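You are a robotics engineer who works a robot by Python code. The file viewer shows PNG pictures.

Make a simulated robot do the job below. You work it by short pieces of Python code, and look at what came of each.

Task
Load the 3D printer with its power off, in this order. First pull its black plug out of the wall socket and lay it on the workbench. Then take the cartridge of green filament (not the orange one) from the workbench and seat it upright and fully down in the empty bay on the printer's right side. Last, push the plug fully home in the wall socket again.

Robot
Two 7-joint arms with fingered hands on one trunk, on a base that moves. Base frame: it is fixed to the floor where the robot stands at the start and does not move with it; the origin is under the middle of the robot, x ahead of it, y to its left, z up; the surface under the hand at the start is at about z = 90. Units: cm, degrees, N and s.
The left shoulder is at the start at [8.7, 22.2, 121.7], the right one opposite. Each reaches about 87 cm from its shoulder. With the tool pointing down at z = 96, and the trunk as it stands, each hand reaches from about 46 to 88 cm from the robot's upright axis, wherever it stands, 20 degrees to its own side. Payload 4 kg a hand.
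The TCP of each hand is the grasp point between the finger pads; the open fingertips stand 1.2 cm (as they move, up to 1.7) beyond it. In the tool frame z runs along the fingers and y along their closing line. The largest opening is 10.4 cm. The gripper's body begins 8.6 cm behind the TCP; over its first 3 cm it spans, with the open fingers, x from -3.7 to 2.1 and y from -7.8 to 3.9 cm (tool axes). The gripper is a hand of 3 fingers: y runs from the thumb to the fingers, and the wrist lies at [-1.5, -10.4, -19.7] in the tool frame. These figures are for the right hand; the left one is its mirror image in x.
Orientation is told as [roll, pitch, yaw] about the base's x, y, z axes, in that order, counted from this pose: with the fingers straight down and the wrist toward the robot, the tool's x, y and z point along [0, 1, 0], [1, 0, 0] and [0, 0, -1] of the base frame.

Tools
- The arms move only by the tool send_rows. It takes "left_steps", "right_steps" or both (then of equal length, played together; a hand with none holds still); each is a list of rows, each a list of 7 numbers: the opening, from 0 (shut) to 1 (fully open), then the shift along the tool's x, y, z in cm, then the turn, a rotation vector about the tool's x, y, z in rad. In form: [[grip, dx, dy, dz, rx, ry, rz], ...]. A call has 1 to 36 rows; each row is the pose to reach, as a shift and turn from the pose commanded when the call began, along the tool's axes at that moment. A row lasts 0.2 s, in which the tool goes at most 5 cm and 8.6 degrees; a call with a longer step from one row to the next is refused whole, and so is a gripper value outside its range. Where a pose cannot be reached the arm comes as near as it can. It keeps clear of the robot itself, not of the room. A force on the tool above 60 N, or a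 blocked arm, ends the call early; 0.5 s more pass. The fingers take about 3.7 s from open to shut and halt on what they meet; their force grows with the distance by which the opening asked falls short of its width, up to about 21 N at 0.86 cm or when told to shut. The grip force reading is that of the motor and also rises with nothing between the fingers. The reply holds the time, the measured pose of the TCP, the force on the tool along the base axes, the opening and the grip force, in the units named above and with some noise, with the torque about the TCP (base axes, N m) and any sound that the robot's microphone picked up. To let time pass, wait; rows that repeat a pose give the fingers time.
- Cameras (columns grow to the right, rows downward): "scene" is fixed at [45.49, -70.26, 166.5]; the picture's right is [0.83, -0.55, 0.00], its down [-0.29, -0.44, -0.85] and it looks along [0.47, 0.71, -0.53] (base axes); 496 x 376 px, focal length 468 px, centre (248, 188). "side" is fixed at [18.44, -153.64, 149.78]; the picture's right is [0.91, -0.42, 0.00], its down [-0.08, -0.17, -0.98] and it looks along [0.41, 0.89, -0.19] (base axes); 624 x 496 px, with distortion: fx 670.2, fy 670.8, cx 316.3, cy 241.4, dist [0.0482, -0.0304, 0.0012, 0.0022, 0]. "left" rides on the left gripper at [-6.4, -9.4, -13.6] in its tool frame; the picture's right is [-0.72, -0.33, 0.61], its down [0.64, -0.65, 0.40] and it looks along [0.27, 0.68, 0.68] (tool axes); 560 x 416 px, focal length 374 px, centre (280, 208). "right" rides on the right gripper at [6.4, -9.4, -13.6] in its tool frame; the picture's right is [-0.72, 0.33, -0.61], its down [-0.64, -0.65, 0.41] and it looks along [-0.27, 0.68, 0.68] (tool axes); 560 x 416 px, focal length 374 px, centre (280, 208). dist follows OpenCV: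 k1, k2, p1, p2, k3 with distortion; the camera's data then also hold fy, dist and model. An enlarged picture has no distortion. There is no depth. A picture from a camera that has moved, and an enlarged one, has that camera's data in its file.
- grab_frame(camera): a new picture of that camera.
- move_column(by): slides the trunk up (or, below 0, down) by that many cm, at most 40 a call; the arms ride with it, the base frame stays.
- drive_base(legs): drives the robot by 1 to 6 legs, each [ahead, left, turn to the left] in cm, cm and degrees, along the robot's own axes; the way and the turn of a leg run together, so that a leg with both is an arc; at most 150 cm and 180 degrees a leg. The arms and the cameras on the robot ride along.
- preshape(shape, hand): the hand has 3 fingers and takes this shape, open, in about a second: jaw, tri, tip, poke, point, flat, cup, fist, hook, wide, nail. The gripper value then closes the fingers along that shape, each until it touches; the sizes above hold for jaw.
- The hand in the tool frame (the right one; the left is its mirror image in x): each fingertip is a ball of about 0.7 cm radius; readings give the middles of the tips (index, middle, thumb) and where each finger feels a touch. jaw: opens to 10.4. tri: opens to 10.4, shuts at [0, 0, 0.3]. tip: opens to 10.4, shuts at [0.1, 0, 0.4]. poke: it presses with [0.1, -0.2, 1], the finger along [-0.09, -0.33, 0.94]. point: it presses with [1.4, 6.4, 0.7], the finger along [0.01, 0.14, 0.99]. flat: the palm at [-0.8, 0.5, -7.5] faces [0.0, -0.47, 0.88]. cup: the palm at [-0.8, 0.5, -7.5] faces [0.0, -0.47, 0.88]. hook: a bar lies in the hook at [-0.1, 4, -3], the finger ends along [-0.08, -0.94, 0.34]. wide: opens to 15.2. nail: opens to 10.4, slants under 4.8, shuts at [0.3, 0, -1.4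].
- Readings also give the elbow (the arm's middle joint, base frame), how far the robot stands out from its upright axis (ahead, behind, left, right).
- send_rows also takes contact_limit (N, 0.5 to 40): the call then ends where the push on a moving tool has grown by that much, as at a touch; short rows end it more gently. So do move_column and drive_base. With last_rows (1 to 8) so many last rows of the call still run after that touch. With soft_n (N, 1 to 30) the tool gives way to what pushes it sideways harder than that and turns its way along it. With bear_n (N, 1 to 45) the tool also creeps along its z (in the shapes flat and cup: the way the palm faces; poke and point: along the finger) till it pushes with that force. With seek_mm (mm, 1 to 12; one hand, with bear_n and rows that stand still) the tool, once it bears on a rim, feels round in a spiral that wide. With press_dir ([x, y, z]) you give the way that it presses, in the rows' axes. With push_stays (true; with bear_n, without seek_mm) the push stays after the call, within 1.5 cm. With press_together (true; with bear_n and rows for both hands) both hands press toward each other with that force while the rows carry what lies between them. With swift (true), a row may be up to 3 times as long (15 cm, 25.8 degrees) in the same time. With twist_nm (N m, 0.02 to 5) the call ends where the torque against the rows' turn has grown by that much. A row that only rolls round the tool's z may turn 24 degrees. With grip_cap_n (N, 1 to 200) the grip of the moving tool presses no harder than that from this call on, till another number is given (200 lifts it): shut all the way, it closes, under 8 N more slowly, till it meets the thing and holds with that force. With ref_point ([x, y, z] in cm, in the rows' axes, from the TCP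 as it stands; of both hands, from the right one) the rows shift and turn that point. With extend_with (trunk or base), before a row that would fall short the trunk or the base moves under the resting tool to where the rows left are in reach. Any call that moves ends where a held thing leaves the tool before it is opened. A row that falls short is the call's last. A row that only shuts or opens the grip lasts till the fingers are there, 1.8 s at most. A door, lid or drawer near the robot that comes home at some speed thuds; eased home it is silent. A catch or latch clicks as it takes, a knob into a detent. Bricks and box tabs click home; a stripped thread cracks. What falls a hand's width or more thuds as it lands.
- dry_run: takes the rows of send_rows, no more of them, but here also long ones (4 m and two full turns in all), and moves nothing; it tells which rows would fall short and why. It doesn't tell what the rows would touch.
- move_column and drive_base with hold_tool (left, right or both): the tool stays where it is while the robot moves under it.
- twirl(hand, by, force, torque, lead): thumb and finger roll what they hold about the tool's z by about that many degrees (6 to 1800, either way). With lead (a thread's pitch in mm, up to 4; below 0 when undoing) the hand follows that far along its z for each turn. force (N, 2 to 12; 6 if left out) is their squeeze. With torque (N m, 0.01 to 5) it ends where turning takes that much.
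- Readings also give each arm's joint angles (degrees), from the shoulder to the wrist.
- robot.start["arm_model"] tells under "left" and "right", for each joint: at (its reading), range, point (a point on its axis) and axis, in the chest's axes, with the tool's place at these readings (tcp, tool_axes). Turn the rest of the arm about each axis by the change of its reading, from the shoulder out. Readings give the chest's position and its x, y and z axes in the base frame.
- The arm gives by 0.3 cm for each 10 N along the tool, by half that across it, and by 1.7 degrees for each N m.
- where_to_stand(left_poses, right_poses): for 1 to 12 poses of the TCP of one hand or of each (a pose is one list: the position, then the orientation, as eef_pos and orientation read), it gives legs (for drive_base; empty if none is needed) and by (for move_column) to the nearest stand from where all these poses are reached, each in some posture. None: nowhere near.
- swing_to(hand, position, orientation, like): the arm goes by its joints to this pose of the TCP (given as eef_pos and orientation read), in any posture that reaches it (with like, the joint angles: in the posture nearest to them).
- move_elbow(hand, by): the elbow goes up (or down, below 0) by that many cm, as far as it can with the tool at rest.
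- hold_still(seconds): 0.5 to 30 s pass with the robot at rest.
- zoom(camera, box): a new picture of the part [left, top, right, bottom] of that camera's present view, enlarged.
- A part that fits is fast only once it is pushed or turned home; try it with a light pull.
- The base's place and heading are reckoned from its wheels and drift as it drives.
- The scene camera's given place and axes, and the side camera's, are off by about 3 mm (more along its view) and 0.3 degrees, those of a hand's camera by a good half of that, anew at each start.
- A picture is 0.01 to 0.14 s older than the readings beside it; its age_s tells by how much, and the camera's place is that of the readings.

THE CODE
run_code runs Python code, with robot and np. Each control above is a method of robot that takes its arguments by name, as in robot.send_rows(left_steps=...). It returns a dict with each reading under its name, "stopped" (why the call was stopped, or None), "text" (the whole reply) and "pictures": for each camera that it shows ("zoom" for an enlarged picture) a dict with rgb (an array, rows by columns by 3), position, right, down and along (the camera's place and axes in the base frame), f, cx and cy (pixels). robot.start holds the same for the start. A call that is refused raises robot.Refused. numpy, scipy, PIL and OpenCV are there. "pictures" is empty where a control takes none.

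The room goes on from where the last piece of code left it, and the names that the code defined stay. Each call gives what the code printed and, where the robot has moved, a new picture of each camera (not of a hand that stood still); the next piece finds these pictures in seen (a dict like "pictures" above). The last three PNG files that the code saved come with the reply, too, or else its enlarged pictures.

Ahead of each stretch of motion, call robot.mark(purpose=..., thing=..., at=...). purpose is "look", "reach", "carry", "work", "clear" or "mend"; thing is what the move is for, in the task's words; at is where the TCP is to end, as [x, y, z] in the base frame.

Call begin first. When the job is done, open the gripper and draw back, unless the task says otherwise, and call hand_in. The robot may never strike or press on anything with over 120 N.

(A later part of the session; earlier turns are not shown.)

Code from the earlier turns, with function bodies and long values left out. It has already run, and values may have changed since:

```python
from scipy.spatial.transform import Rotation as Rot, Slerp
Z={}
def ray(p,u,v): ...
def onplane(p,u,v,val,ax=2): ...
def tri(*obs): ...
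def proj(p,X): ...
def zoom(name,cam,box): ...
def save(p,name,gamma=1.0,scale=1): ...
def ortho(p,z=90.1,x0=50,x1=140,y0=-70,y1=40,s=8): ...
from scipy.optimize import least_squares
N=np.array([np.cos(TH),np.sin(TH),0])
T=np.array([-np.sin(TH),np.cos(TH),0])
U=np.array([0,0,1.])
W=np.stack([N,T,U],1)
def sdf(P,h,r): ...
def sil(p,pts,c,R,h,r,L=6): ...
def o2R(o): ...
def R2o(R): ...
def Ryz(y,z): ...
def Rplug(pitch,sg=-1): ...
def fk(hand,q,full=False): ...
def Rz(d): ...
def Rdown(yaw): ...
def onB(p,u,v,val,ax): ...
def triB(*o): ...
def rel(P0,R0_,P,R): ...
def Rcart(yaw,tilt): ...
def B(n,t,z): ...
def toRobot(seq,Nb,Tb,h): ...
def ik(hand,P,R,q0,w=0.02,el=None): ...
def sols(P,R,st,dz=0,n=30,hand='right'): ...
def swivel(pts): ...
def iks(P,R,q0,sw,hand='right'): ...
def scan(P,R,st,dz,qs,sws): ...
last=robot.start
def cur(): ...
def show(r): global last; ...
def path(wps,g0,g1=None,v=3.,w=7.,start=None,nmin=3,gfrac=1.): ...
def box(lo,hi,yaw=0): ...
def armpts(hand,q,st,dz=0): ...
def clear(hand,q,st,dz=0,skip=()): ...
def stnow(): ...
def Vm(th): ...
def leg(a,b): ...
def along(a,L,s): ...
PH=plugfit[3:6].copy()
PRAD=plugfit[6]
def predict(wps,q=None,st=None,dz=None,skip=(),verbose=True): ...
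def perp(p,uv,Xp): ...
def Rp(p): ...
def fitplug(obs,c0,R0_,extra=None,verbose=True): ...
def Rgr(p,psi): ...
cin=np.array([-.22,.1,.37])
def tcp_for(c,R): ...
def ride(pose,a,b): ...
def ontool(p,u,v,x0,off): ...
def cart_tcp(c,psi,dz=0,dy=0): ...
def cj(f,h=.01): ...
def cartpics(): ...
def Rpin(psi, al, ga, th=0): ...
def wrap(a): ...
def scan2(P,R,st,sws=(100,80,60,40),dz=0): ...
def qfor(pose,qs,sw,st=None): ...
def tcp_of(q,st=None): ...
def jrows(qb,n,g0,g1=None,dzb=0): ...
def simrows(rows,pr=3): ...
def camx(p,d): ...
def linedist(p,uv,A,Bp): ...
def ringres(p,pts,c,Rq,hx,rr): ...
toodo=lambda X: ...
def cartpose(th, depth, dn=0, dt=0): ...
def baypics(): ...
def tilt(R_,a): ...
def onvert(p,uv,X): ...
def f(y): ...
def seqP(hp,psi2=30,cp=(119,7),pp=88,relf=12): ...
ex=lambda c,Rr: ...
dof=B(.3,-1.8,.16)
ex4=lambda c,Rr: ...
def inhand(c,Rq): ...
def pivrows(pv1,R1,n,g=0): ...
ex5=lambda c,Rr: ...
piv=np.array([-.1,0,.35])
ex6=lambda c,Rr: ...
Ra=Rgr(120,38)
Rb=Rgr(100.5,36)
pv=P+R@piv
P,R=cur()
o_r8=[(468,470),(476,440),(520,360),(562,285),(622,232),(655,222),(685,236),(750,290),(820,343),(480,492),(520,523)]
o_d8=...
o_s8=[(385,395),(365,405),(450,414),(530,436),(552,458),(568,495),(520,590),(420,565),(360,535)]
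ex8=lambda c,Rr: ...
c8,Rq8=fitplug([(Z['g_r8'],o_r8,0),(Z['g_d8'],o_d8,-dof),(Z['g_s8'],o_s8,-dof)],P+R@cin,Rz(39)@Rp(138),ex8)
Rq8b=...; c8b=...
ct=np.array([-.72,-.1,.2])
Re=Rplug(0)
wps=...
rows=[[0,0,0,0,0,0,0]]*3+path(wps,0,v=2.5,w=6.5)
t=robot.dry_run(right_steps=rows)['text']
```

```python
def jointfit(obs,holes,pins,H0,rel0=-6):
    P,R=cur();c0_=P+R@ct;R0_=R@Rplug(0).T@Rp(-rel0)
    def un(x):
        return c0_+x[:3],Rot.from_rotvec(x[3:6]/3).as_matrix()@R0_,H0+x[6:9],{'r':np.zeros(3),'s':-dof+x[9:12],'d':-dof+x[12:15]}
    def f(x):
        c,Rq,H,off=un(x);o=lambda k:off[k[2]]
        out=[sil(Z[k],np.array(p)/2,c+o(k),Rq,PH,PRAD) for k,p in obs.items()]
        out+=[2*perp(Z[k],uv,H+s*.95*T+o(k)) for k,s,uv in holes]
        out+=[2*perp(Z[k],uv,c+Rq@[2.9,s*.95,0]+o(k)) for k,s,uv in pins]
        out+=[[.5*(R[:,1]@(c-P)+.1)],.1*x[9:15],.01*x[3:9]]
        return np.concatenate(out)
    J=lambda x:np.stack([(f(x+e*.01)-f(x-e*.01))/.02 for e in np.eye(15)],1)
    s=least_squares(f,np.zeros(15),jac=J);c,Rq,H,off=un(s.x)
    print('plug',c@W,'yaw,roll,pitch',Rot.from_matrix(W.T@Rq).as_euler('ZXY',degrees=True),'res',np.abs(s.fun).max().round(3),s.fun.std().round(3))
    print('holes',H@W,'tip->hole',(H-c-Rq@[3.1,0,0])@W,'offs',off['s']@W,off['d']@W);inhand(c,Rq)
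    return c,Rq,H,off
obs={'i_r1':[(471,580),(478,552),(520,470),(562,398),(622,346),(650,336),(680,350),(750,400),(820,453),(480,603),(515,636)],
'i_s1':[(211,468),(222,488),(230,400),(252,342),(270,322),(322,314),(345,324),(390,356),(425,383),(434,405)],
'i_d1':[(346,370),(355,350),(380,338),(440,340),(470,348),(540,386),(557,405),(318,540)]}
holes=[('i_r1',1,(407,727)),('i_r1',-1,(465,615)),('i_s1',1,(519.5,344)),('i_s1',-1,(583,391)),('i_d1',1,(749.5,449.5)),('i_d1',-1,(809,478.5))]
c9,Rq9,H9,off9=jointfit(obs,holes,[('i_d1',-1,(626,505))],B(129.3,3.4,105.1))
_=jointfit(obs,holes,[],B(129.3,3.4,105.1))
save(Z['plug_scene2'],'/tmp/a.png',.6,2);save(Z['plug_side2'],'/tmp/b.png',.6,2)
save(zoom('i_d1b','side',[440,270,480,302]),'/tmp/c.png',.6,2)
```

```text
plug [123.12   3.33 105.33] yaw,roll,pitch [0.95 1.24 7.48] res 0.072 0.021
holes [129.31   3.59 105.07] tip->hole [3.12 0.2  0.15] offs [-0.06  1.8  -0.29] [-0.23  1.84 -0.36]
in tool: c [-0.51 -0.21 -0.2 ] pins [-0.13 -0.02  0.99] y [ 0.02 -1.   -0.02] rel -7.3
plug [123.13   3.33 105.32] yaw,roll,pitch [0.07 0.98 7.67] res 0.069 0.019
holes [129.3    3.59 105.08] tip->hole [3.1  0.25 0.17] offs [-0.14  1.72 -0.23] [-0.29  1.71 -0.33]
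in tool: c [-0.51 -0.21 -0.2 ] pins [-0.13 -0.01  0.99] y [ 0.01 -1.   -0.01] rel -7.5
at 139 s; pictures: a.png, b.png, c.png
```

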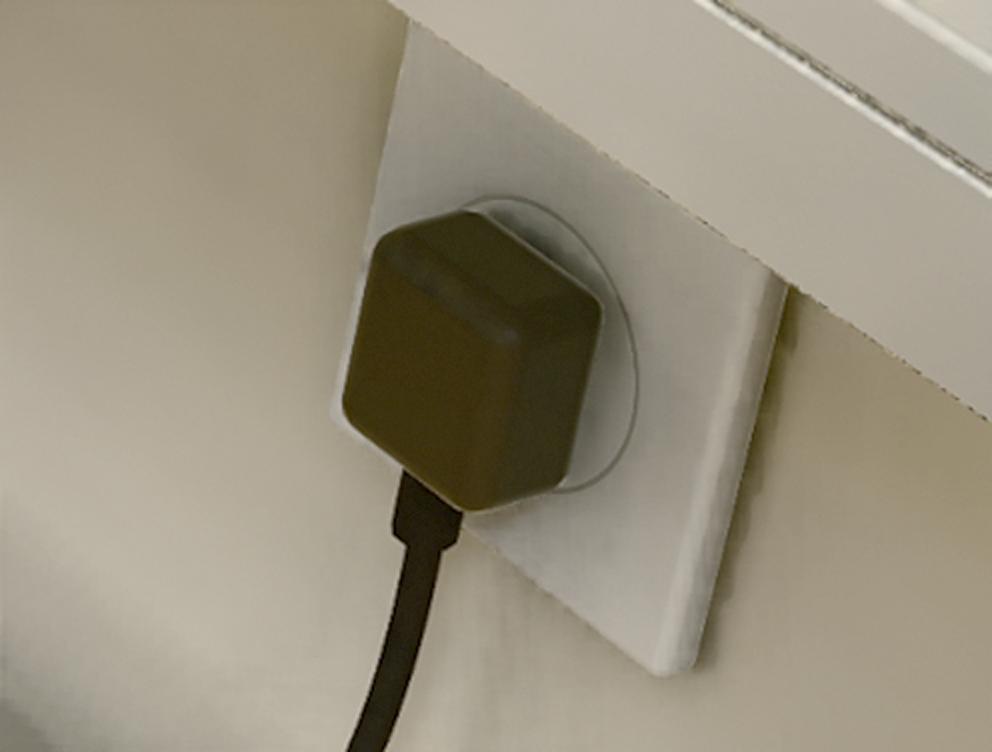

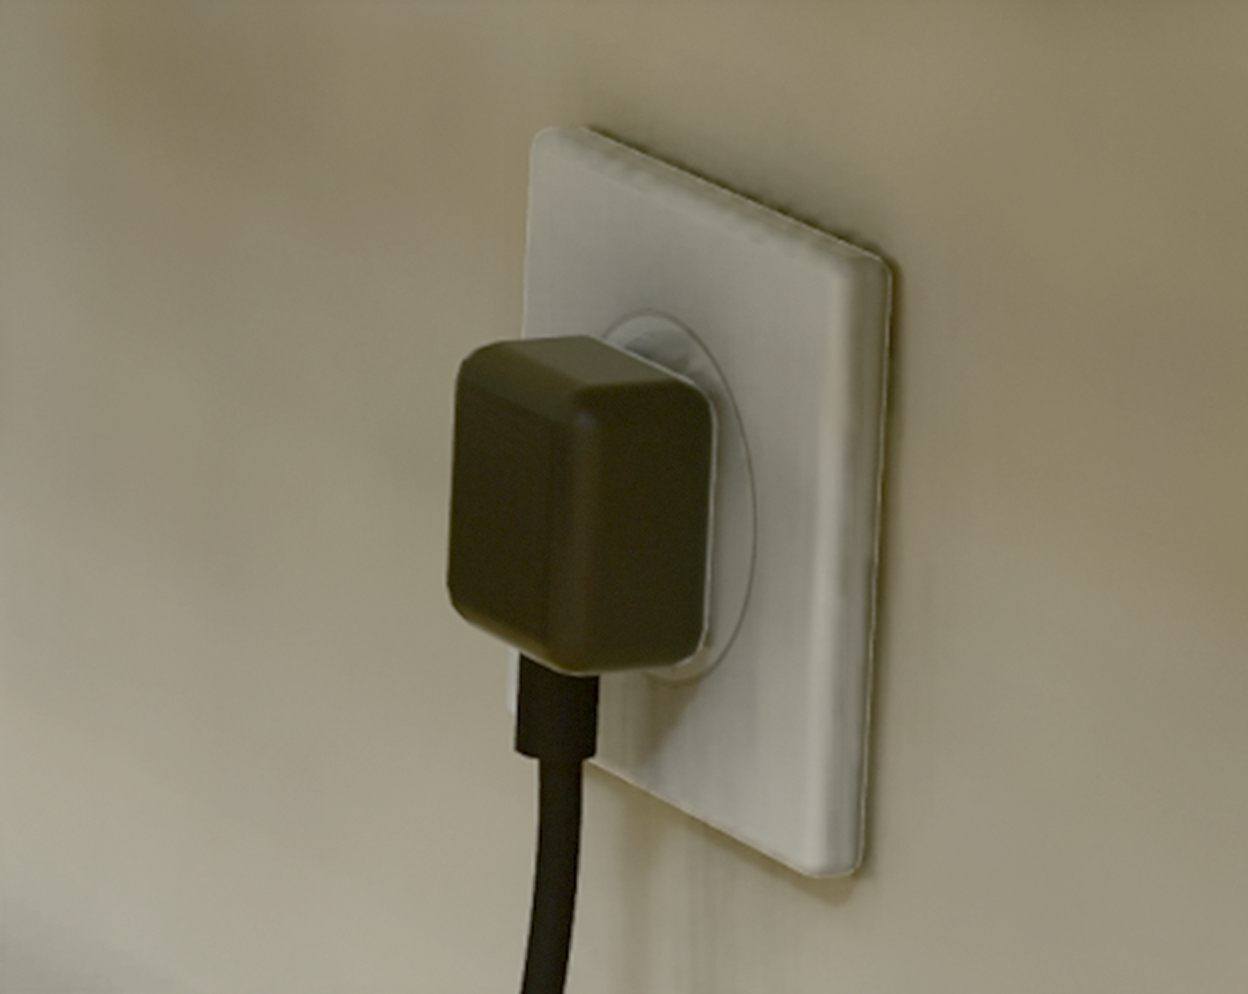

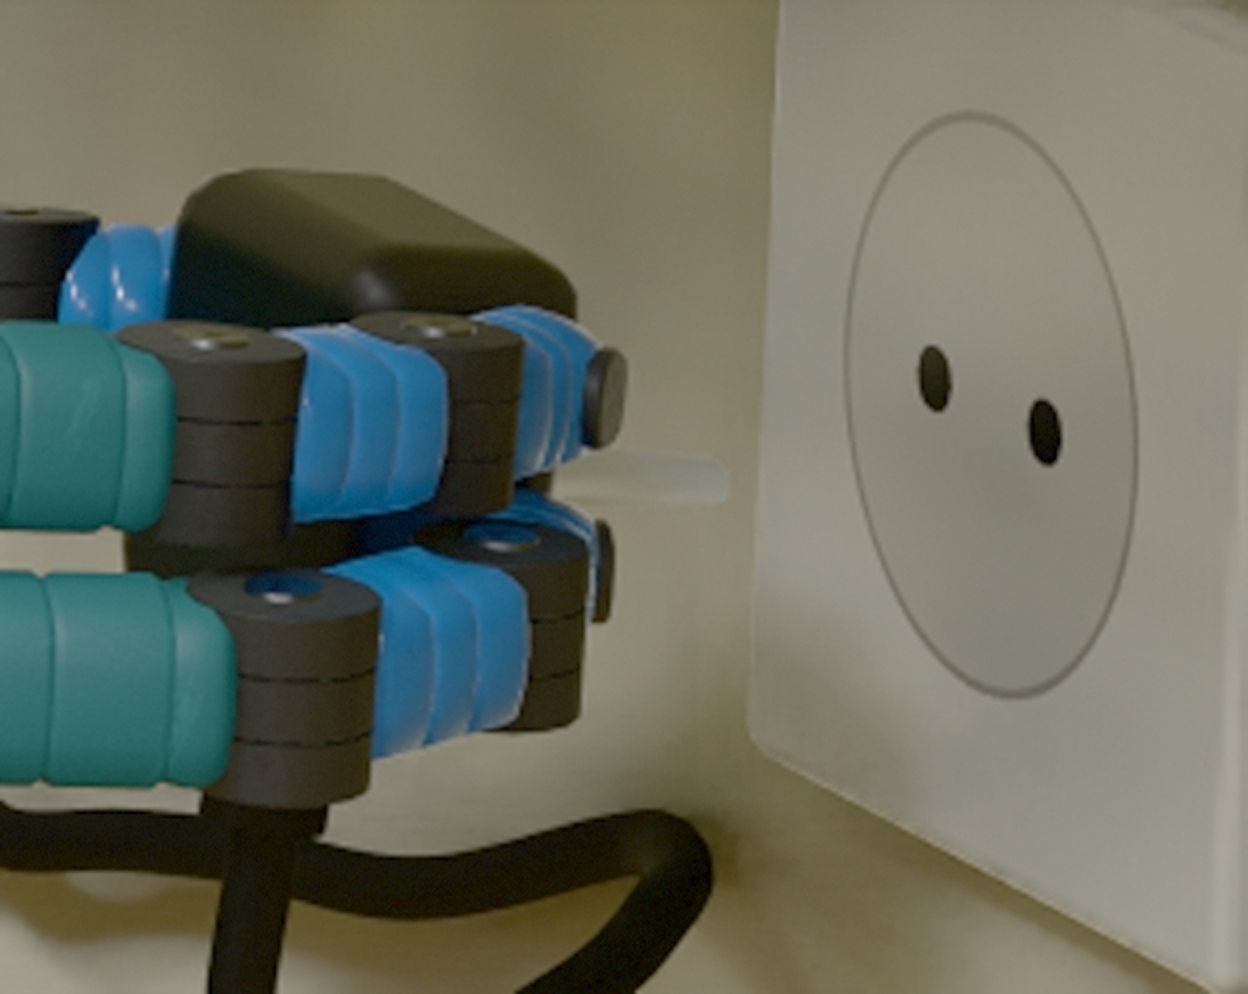

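```python
Z['h_s']=Z['plug_scene2'];Z['h_d']=Z['plug_side2']
home={'h_s':[(376,243),(385,233),(420,222),(468,210),(485,215),(540,252),(595,291),(603,307),(590,375),(570,470),(558,488),(515,502),(475,512),(455,505),(400,467),(350,424),(342,405),(358,325)],
'h_d':[(456,375),(463,358),(490,342),(540,338),(583,335),(600,340),(650,361),(698,384),(714,408),(712,520),(707,625),(695,655),(670,665),(620,671),(578,675),(550,669),(500,642),(463,618),(448,590),(451,480)]}
def jointfit2(obs,holes,pins,H0,rel0=-7,wc=.3):
    P,R=cur();c0_=P+R@ct;R0_=R@Rplug(0).T@Rp(-rel0)
    def un(x):
        return c0_+x[:3],Rot.from_rotvec(x[3:6]/3).as_matrix()@R0_,H0+x[6:9],{'r':np.zeros(3),'s':-dof+x[9:12],'d':-dof+x[12:15]},np.array(PH)+x[15:18],PRAD+x[18],x[19],Rz(x[20]*10)@W
    def f(x):
        c,Rq,H,off,ph,pr,gap,Ww=un(x);o=lambda k:off[k[2]]
        out=[sil(Z[k],np.array(p)/2,c+o(k),Rq,ph,pr) for k,p in obs.items()]
        out+=[sil(Z[k],np.array(p)/2,H-Ww[:,0]*(ph[0]+gap)+o(k),Ww,ph,pr) for k,p in home.items()]
        out+=[2*perp(Z[k],uv,H+s*.95*Ww[:,1]+o(k)) for k,s,uv in holes]
        out+=[1*perp(Z[k],uv,c+Rq@[ph[0]+1.7,s*.95,0]+o(k)) for k,s,uv in pins]
        out+=[wc*(R.T@(c-P)-ct),.1*x[9:15],.01*x[3:9],.05*x[15:]]
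        return np.concatenate(out)
    J=lambda x:np.stack([(f(x+e*.01)-f(x-e*.01))/.02 for e in np.eye(21)],1)
    s=least_squares(f,np.zeros(21),jac=J);c,Rq,H,off,ph,pr,gap,Ww=un(s.x)
    print('plug',c@W,'yaw,roll,pitch',Rot.from_matrix(W.T@Rq).as_euler('ZXY',degrees=True),'res',np.abs(s.fun).max().round(3),s.fun.std().round(3),'size',ph,round(pr,2),'gap',round(gap,2),'wall yaw',round(s.x[20]*10,1))
    print('holes',H@W,'tip->hole',(H-c-Rq@[ph[0]+1.9,0,0])@W,'offs',off['s']@W,off['d']@W);inhand(c,Rq)
    return c,Rq,H,ph
for wc in (.05,.3,1):
    c9,Rq9,H9,ph9=jointfit2(obs,holes,[('i_d1',-1,(626,505))],B(129.3,3.5,105.1),wc=wc)
```

```text
plug [123.09   3.36 105.33] yaw,roll,pitch [0.73 1.34 7.25] res 0.051 0.015 size [1.18 1.75 1.97] 0.55 gap 0.02 wall yaw 0.2
holes [129.25   3.62 105.1 ] tip->hole [3.11 0.21 0.16] offs [-0.04  1.73 -0.28] [-0.26  1.64 -0.33]
in tool: c [-0.5  -0.25 -0.24] pins [-0.12 -0.02  0.99] y [ 0.02 -1.   -0.02] rel -7.1
plug [123.31   3.21 105.26] yaw,roll,pitch [-0.04  0.9   7.36] res 0.065 0.018 size [1.18 1.76 1.97] 0.55 gap 0.02 wall yaw 0.0
holes [129.5    3.5  105.01] tip->hole [3.13 0.29 0.14] offs [-0.2   1.93 -0.26] [-0.46  1.85 -0.27]
in tool: c [-0.57 -0.1  -0.02] pins [-0.12 -0.01  0.99] y [ 0.01 -1.   -0.  ] rel -7.2
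plug [123.46   3.13 105.19] yaw,roll,pitch [-0.41  0.85  7.21] res 0.083 0.023 size [1.19 1.78 1.97] 0.56 gap 0.01 wall yaw -0.1
holes [129.66   3.43 104.95] tip->hole [3.14 0.32 0.14] offs [-0.25  2.1  -0.3 ] [-0.55  2.03 -0.24]
in tool: c [-0.64 -0.02  0.13] pins [-0.12  0.    0.99] y [ 0.01 -1.    0.  ] rel -7.0
at 139 s; pictures: none, as the robot has not moved
```

```python
P,R=cur();ct=np.array([-.57,-.1,-.02]);tipT=ct+3.08*np.array([-.125,-.01,.992])
tip=P+R@tipT;Hh=tip+B(3.12,.26,.15);print(Hh@W)
Rin=Rot.from_rotvec(-N*np.radians(1.0)).as_matrix()@Rz(-.2)@Rot.from_rotvec(-T*np.radians(7.3)).as_matrix()@R;print(R2o(Rin))
robot.mark(purpose='carry',thing='black plug',at=[float(a) for a in Hh-N*.4-Rin@tipT])
show(robot.move_elbow(hand='right',by=2.2))
wps=[(Hh-N*.4-Rin@tipT,Rin)];q=predict(wps+[(Hh+N*1.9-Rin@tipT,Rin)],skip=('wall',))
if q[4]>-161:
    show(robot.send_rows(right_steps=path(wps,0,v=1,w=3)))
save(zoom('i_r2','right',[130,150,350,370]),'/tmp/a.png',.55,2)
save(zoom('i_s2','scene',[375,178,440,230]),'/tmp/b.png',.6,2)
save(zoom('i_d2','side',[440,262,500,312]),'/tmp/c.png',.6,2)
```

```text
[129.48   3.49 105.02]
[ 97.11  -0.66 -99.16]
stopped None t 140.3 | TCP base [122.38 -15.56 105.84] bench [123.33   3.13 105.84] ori [89.8, 0.3, -99.0]
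 F bench [-0.76 -0.32 -0.1 ] M [-0.06  0.02 -0.02] width 2.85 grip 21.2 tips [[0.45, 2.16, 0.38], [-1.07, 2.23, 0.38], [0.0, -2.39, 0.26]]
 q [90.1, 94.0, -129.6, 89.8, -154.9, 92.4, 41.6] elbow [ 87.03  -5.44 125.12] base [34.15, 1.01, 49.4] chest [34.2, 0.96, 115.4]
  right_touch : [[0.44, 1.73, 0.37], [-1.11, 1.68, 0.4], [0.05, -1.93, 0.3]]
[125.95   3.39 105.59] [  85.   88. -130.   80. -156.   91.   48.] err 0.0 sw 40 (4.2, 'dish', 'fore')
[128.25   3.39 105.59] [  82.   85. -129.   73. -154.   86.   47.] err 0.0 sw 38 (5.3, 'bench', 'fore')
stopped None t 141.8 | TCP base [124.84 -15.77 105.49] bench [125.79   3.29 105.49] ori [97.0, -0.9, -99.2]
 F bench [-0.62 -1.21 -0.8 ] M [-0.07  0.04 -0.02] width 2.83 grip 20.8 tips [[0.45, 2.16, 0.38], [-1.07, 2.23, 0.38], [0.05, -2.28, 0.31]]
 q [84.0, 87.2, -129.5, 79.2, -155.7, 91.0, 48.0] elbow [ 88.08  -2.53 122.73] base [34.15, 1.01, 49.4] chest [34.2, 0.96, 115.4]
  right_touch : [[0.43, 1.65, 0.32], [-1.09, 1.67, 0.46], [0.01, -1.86, 0.29]]
  right joints allow a turn about the tool's z of : [140.0, -40.0]
at 142 s; pictures: scene, right, side, a.png, b.png, c.png
```

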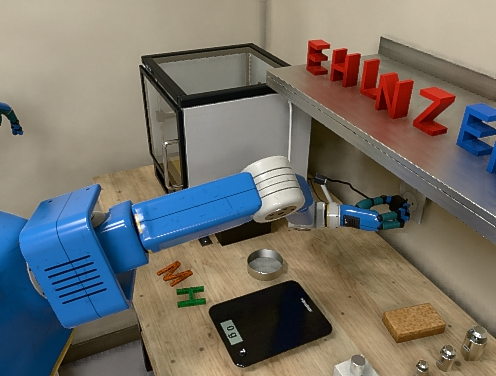

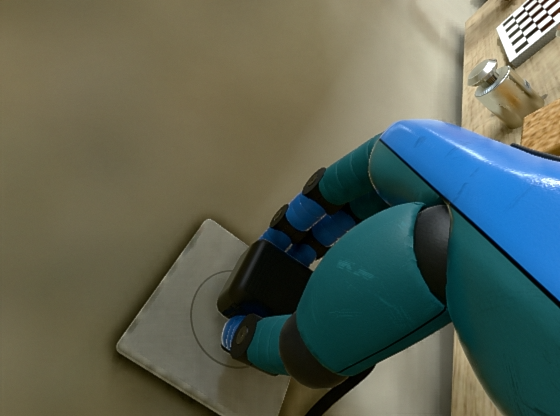

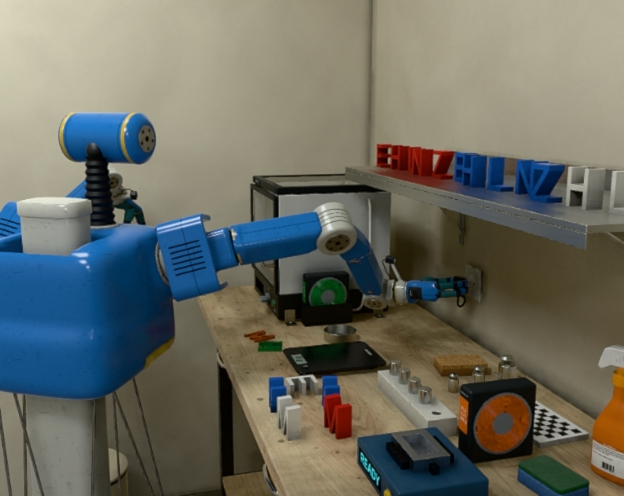

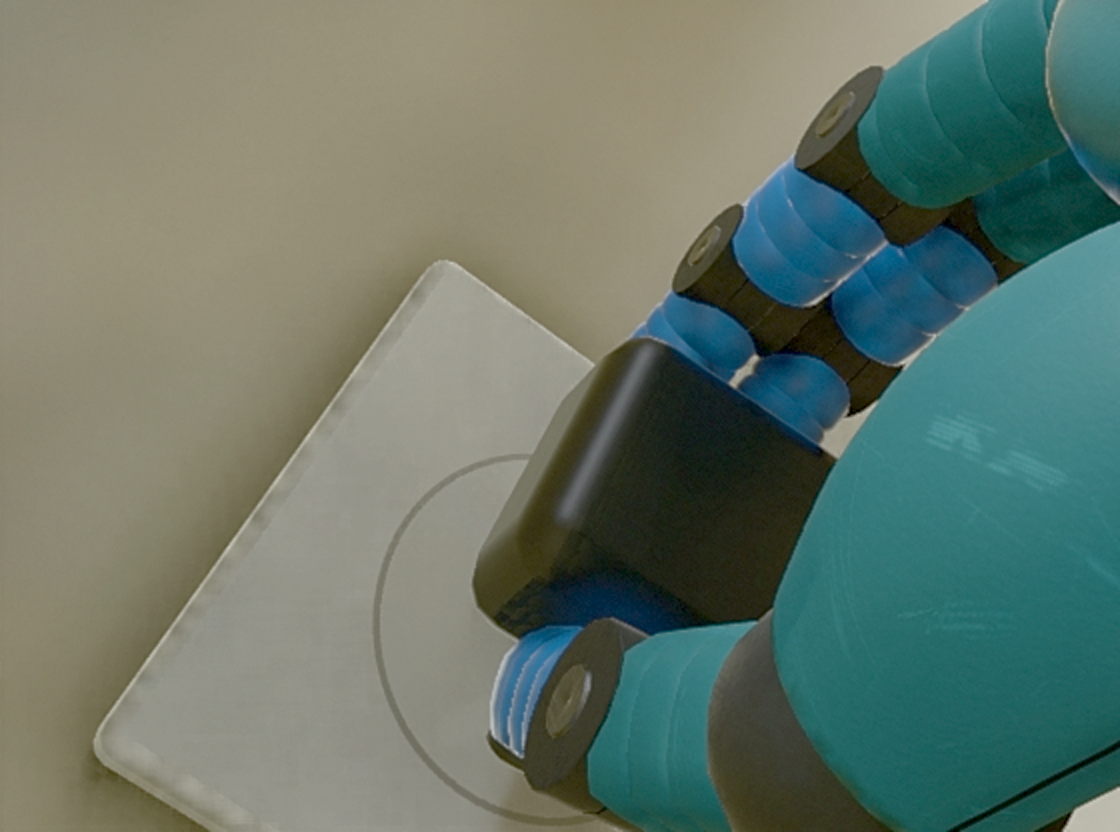

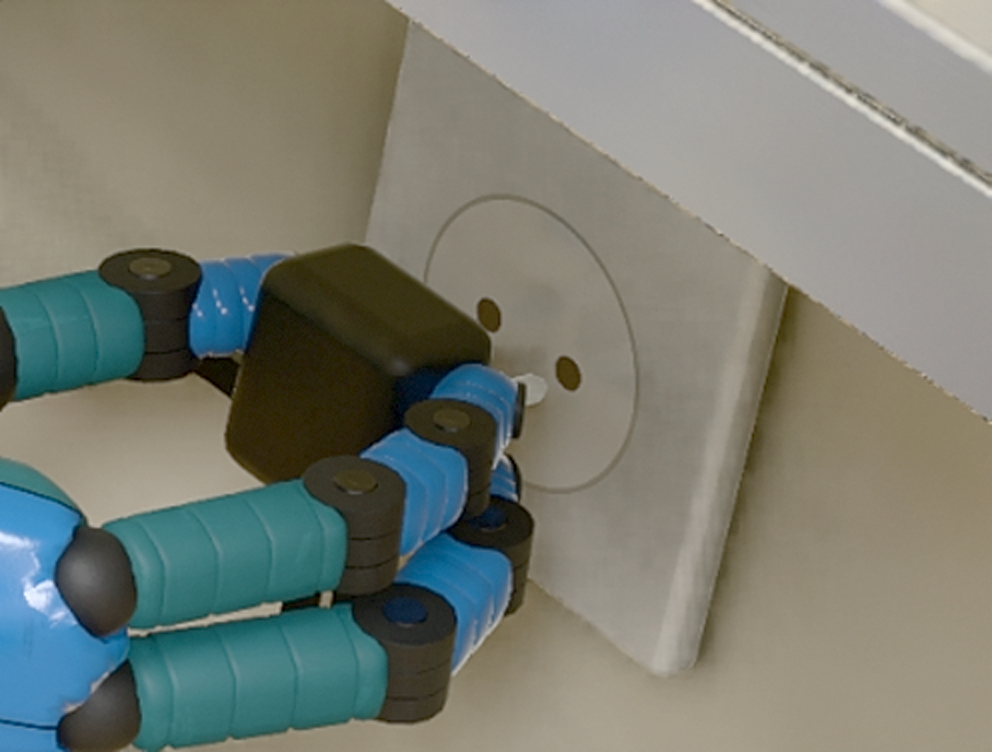

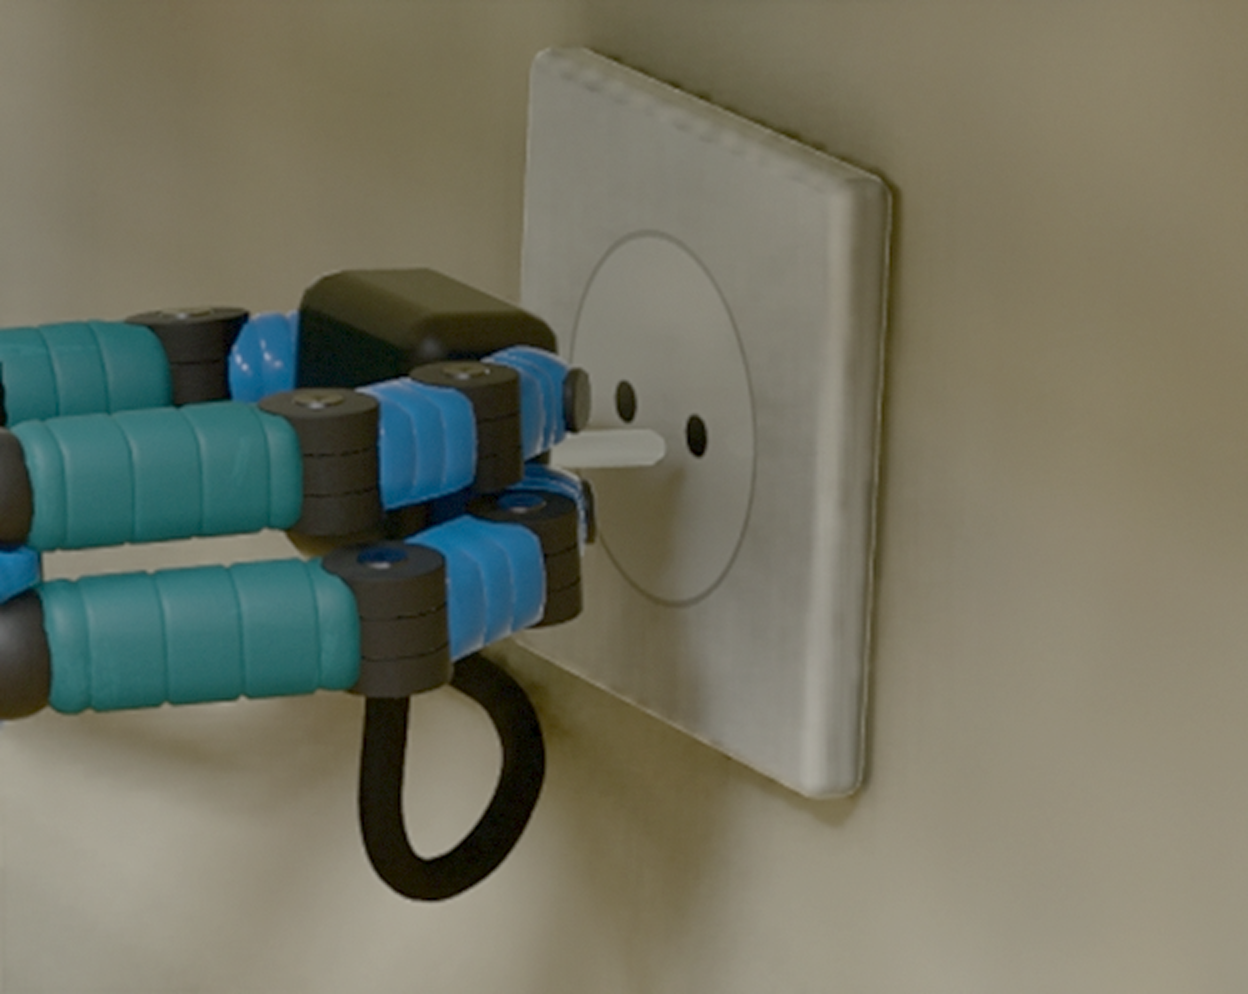

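```python
obs2={'i_r2':[(472,583),(479,555),(521,474),(562,402),(622,346),(648,336),(680,352),(750,402),(820,449),(481,606),(515,638)],
'i_s2':[(225,437),(233,460),(270,484),(240,375),(262,285),(280,262),(345,243),(365,248),(420,286),(480,325),(491,345)],
'i_d2':[(299,310),(308,288),(335,271),(380,269),(425,268),(480,291),(535,317),(555,338),(296,380),(288,535),(300,551)]}
holes2=[('i_r1',1,(407,727)),('i_r1',-1,(465,615)),('i_s2',1,(489,314.5)),('i_s2',-1,(568,373)),('i_d2',1,(626,401)),('i_d2',-1,(696,435.5))]
for wc in (.05,.3):
    c10,Rq10,H10,ph10=jointfit2(obs2,holes2,[('i_d2',-1,(649,447.5)),('i_s2',-1,(531,389))],B(129.3,3.5,105.1),wc=wc)
def tri2(obs):
    return least_squares(lambda X:np.concatenate([perp(Z[k],uv,X) for k,uv in obs]),B(129,4,105)).x
print('direct',(tri2([('i_s2',(568,373)),('i_d2',(696,435.5))])-tri2([('i_s2',(531,389)),('i_d2',(649,447.5))]))@W)
def ring(k,pts,n):
    Xs=[]
    for u,v in pts:
        o,d=ray(Z[k],u/2,v/2);Xs.append(((o+d*(n-o@N)/(d@N))@W)[1:])
    Xs=np.array(Xs);s=least_squares(lambda x:np.linalg.norm(Xs-x[:2],axis=1)-x[2],[3.5,105,2.4]);return s.x,np.abs(s.fun).max()
for n_ in (129.25,129.5):
    print(n_,ring('i_r1',[(424,505),(277,675),(330,541),(290,600),(290,745),(330,808),(480,517),(530,810)],n_),ring('i_r2',[(520,456),(470,466),(420,502),(388,556),(376,620),(385,685),(420,750),(480,801),(560,823)],n_))
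```

```text
plug [125.64   3.62 105.12] yaw,roll,pitch [0.92 0.27 2.39] res 0.054 0.017 size [1.18 1.75 1.97] 0.56 gap 0.02 wall yaw 0.1
holes [129.2    3.64 105.12] tip->hole [ 0.49 -0.03  0.12] offs [ 0.02  1.73 -0.32] [-0.23  1.6  -0.34]
in tool: c [-0.34 -0.33 -0.2 ] pins [-0.16 -0.03  0.99] y [ 0.02 -1.   -0.02] rel -9.4
plug [125.76   3.54 105.09] yaw,roll,pitch [0.74 0.08 2.45] res 0.053 0.019 size [1.18 1.76 1.97] 0.56 gap 0.02 wall yaw 0.1
holes [129.34   3.58 105.07] tip->hole [0.51 0.   0.11] offs [-0.06  1.85 -0.32] [-0.33  1.73 -0.31]
in tool: c [-0.39 -0.25 -0.08] pins [-0.16 -0.02  0.99] y [ 0.02 -1.   -0.02] rel -9.4
direct [ 0.68 -0.04  0.14]
129.25 (array([  3.61, 105.08,   2.51]), np.float64(0.011053973960603258)) (array([  3.58, 105.09,   2.51]), np.float64(0.012989050806603508))
129.5 (array([  3.49, 104.99,   2.54]), np.float64(0.011195689452913271)) (array([  3.45, 105.02,   2.55]), np.float64(0.013173937641912659))
at 142 s; pictures: none, as the robot has not moved
```

```python
P,R=cur();ct=np.array([-.45,-.2,-.05]);c=P+R@ct;Pins0=P.copy()
Rin2=Rz(-.4)@Rot.from_rotvec(-T*np.radians(2.4)).as_matrix()@R
rows=[]
for i,dn in enumerate([.08,.2,.35,.5,.7,.9,1.15,1.4,1.65,1.9,2.15,2.4,2.55]):
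    Rr=Slerp([0,1],Rot.from_matrix([R,Rin2]))(min(1,(i+1)/2)).as_matrix()
    rows.append([0]+[float(a) for a in rel(P,R,c+N*dn+U*.01-Rr@ct,Rr)])
robot.mark(purpose='work',thing='black plug',at=[float(a) for a in P+N*2.4])
show(robot.send_rows(right_steps=rows,contact_limit=10))
print((cur()[0]-Pins0)@W)
save(zoom('i_r3','right',[130,150,350,370]),'/tmp/a.png',.55,2)
save(zoom('i_s3','scene',[375,178,440,230]),'/tmp/b.png',.6,2)
save(zoom('i_d3','side',[440,258,500,308]),'/tmp/c.png',.6,2)
```

```text
stopped stopped in row 12 (right hand): the force on the tool changed by as much as was asked; the commanded pose now lies on the row's line, as far along as the tool got t 145.1 | TCP base [126.08 -15.82 105.53] bench [127.02   3.43 105.53] ori [99.9, -0.7, -99.7]
 F bench [-3.83 -1.4  -2.8 ] M [-0.05  0.09 -0.05] width 2.88 grip 21.0 tips [[0.45, 2.16, 0.38], [-1.07, 2.19, 0.27], [0.05, -2.28, 0.31]]
 q [80.9, 83.9, -128.7, 73.0, -155.1, 89.6, 50.1] elbow [ 88.78  -0.85 121.59] base [34.16, 1.0, 49.4] chest [34.16, 0.98, 115.42]
  right_touch : [[0.42, 1.66, 0.4], [-1.06, 1.74, 0.29], [0.04, -1.91, 0.32]]
  right joints allow a turn about the tool's z of : [110.0, -50.0]
  stopped in row 12 (right hand) : the force on the tool changed by as much as was asked; the commanded pose now lies on the row's line, as far along as the tool got
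[1.23 0.14 0.04]
at 145 s; pictures: scene, right, side, a.png, b.png, c.png
```

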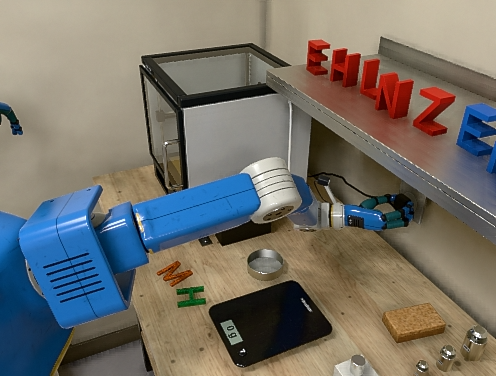

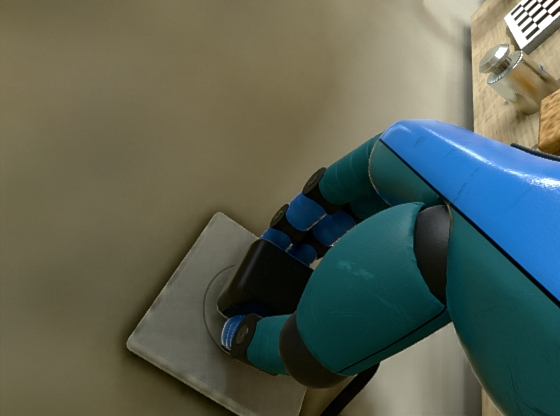

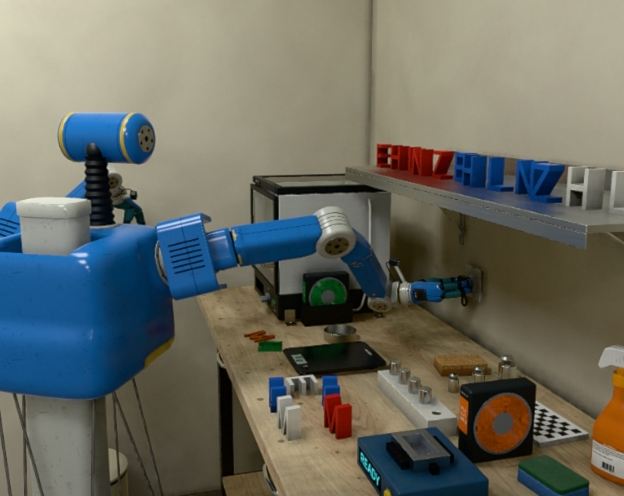

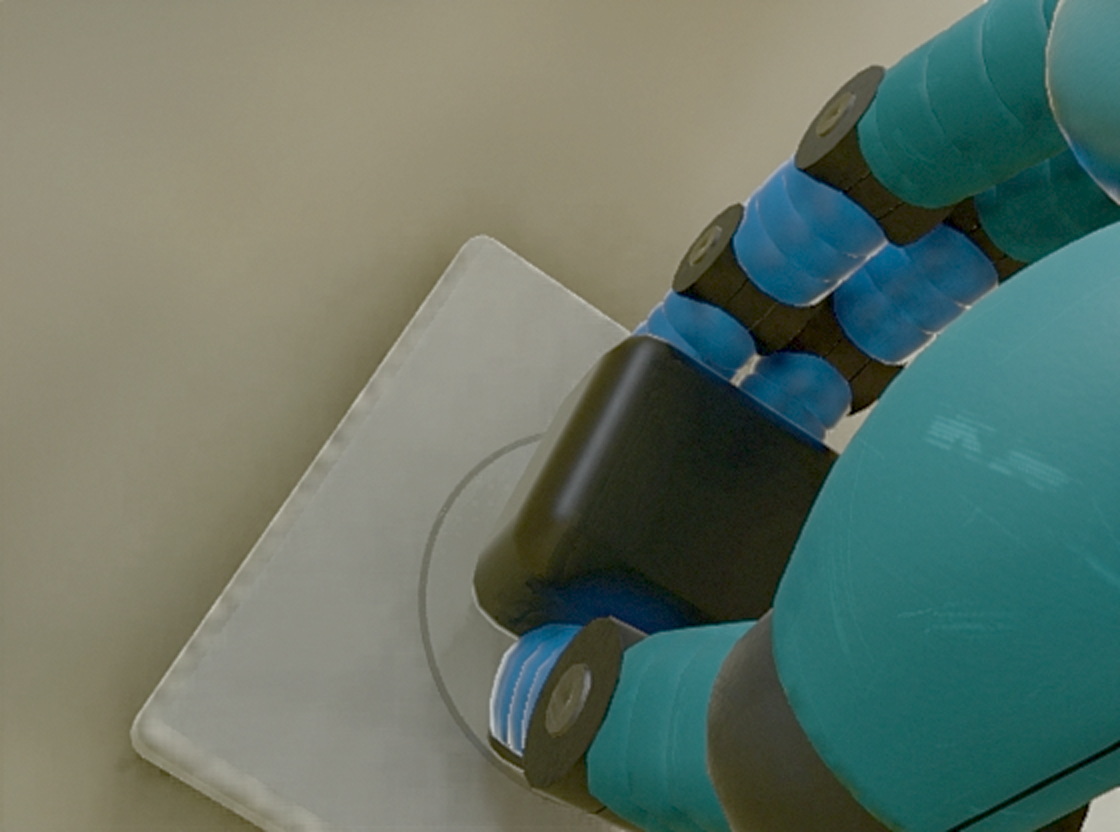

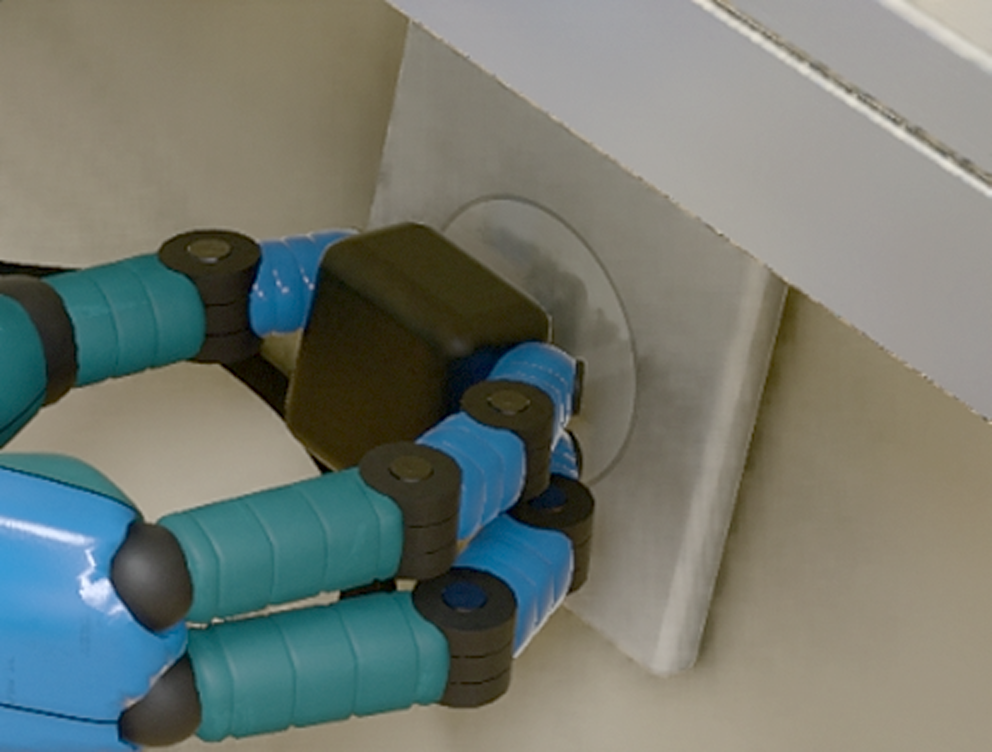

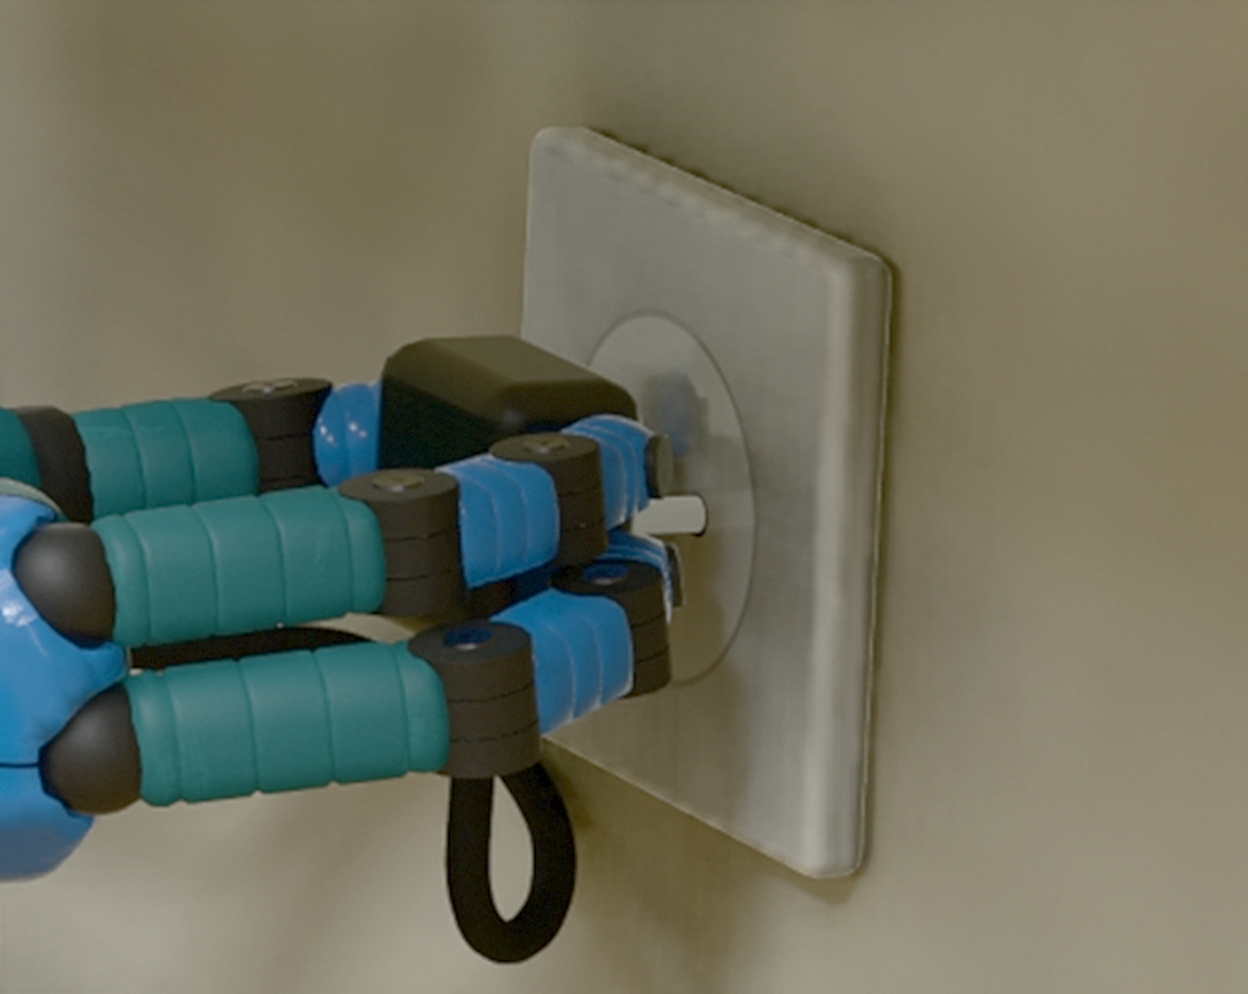

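```python
P,R=cur()
show(robot.send_rows(right_steps=[[0,0,0,0,0,0,0]]*10,bear_n=24,press_dir=[float(a) for a in R.T@N]))
print((cur()[0]-Pins0)@W)
save(zoom('i_r4','right',[130,150,350,370]),'/tmp/a.png',.55,2)
save(zoom('i_s4','scene',[375,178,440,230]),'/tmp/b.png',.6,2)
save(zoom('i_d4','side',[440,258,500,308]),'/tmp/c.png',.6,2)
```

```text
stopped None t 147.3 | TCP base [126.82 -15.99 105.5 ] bench [127.78   3.38 105.5 ] ori [99.6, -0.9, -99.5]
 F bench [-21.72  -2.82  -6.5 ] M [-0.01  0.11 -0.01] width 3.01 grip 21.2 tips [[0.43, 2.17, 0.46], [-1.07, 2.19, 0.27], [-0.16, -2.3, 0.27]]
 q [79.6, 82.7, -128.3, 69.8, -154.5, 87.2, 49.5] elbow [ 88.89  -0.41 121.12] base [34.14, 1.01, 49.4] chest [33.71, 1.06, 115.53]
  left_mean force : [-0.08, 0.11, -0.06]
  right_mean force : [-15.22, 0.16, -4.63]
  right_touch : [[0.59, 1.85, 0.42], [-1.09, 1.61, 0.3], [-0.13, -1.83, 0.23]]
  right joints allow a turn about the tool's z of : [110.0, -50.0]
[1.99 0.08 0.01]
at 147 s; pictures: scene, right, left, side, a.png, b.png, c.png
```

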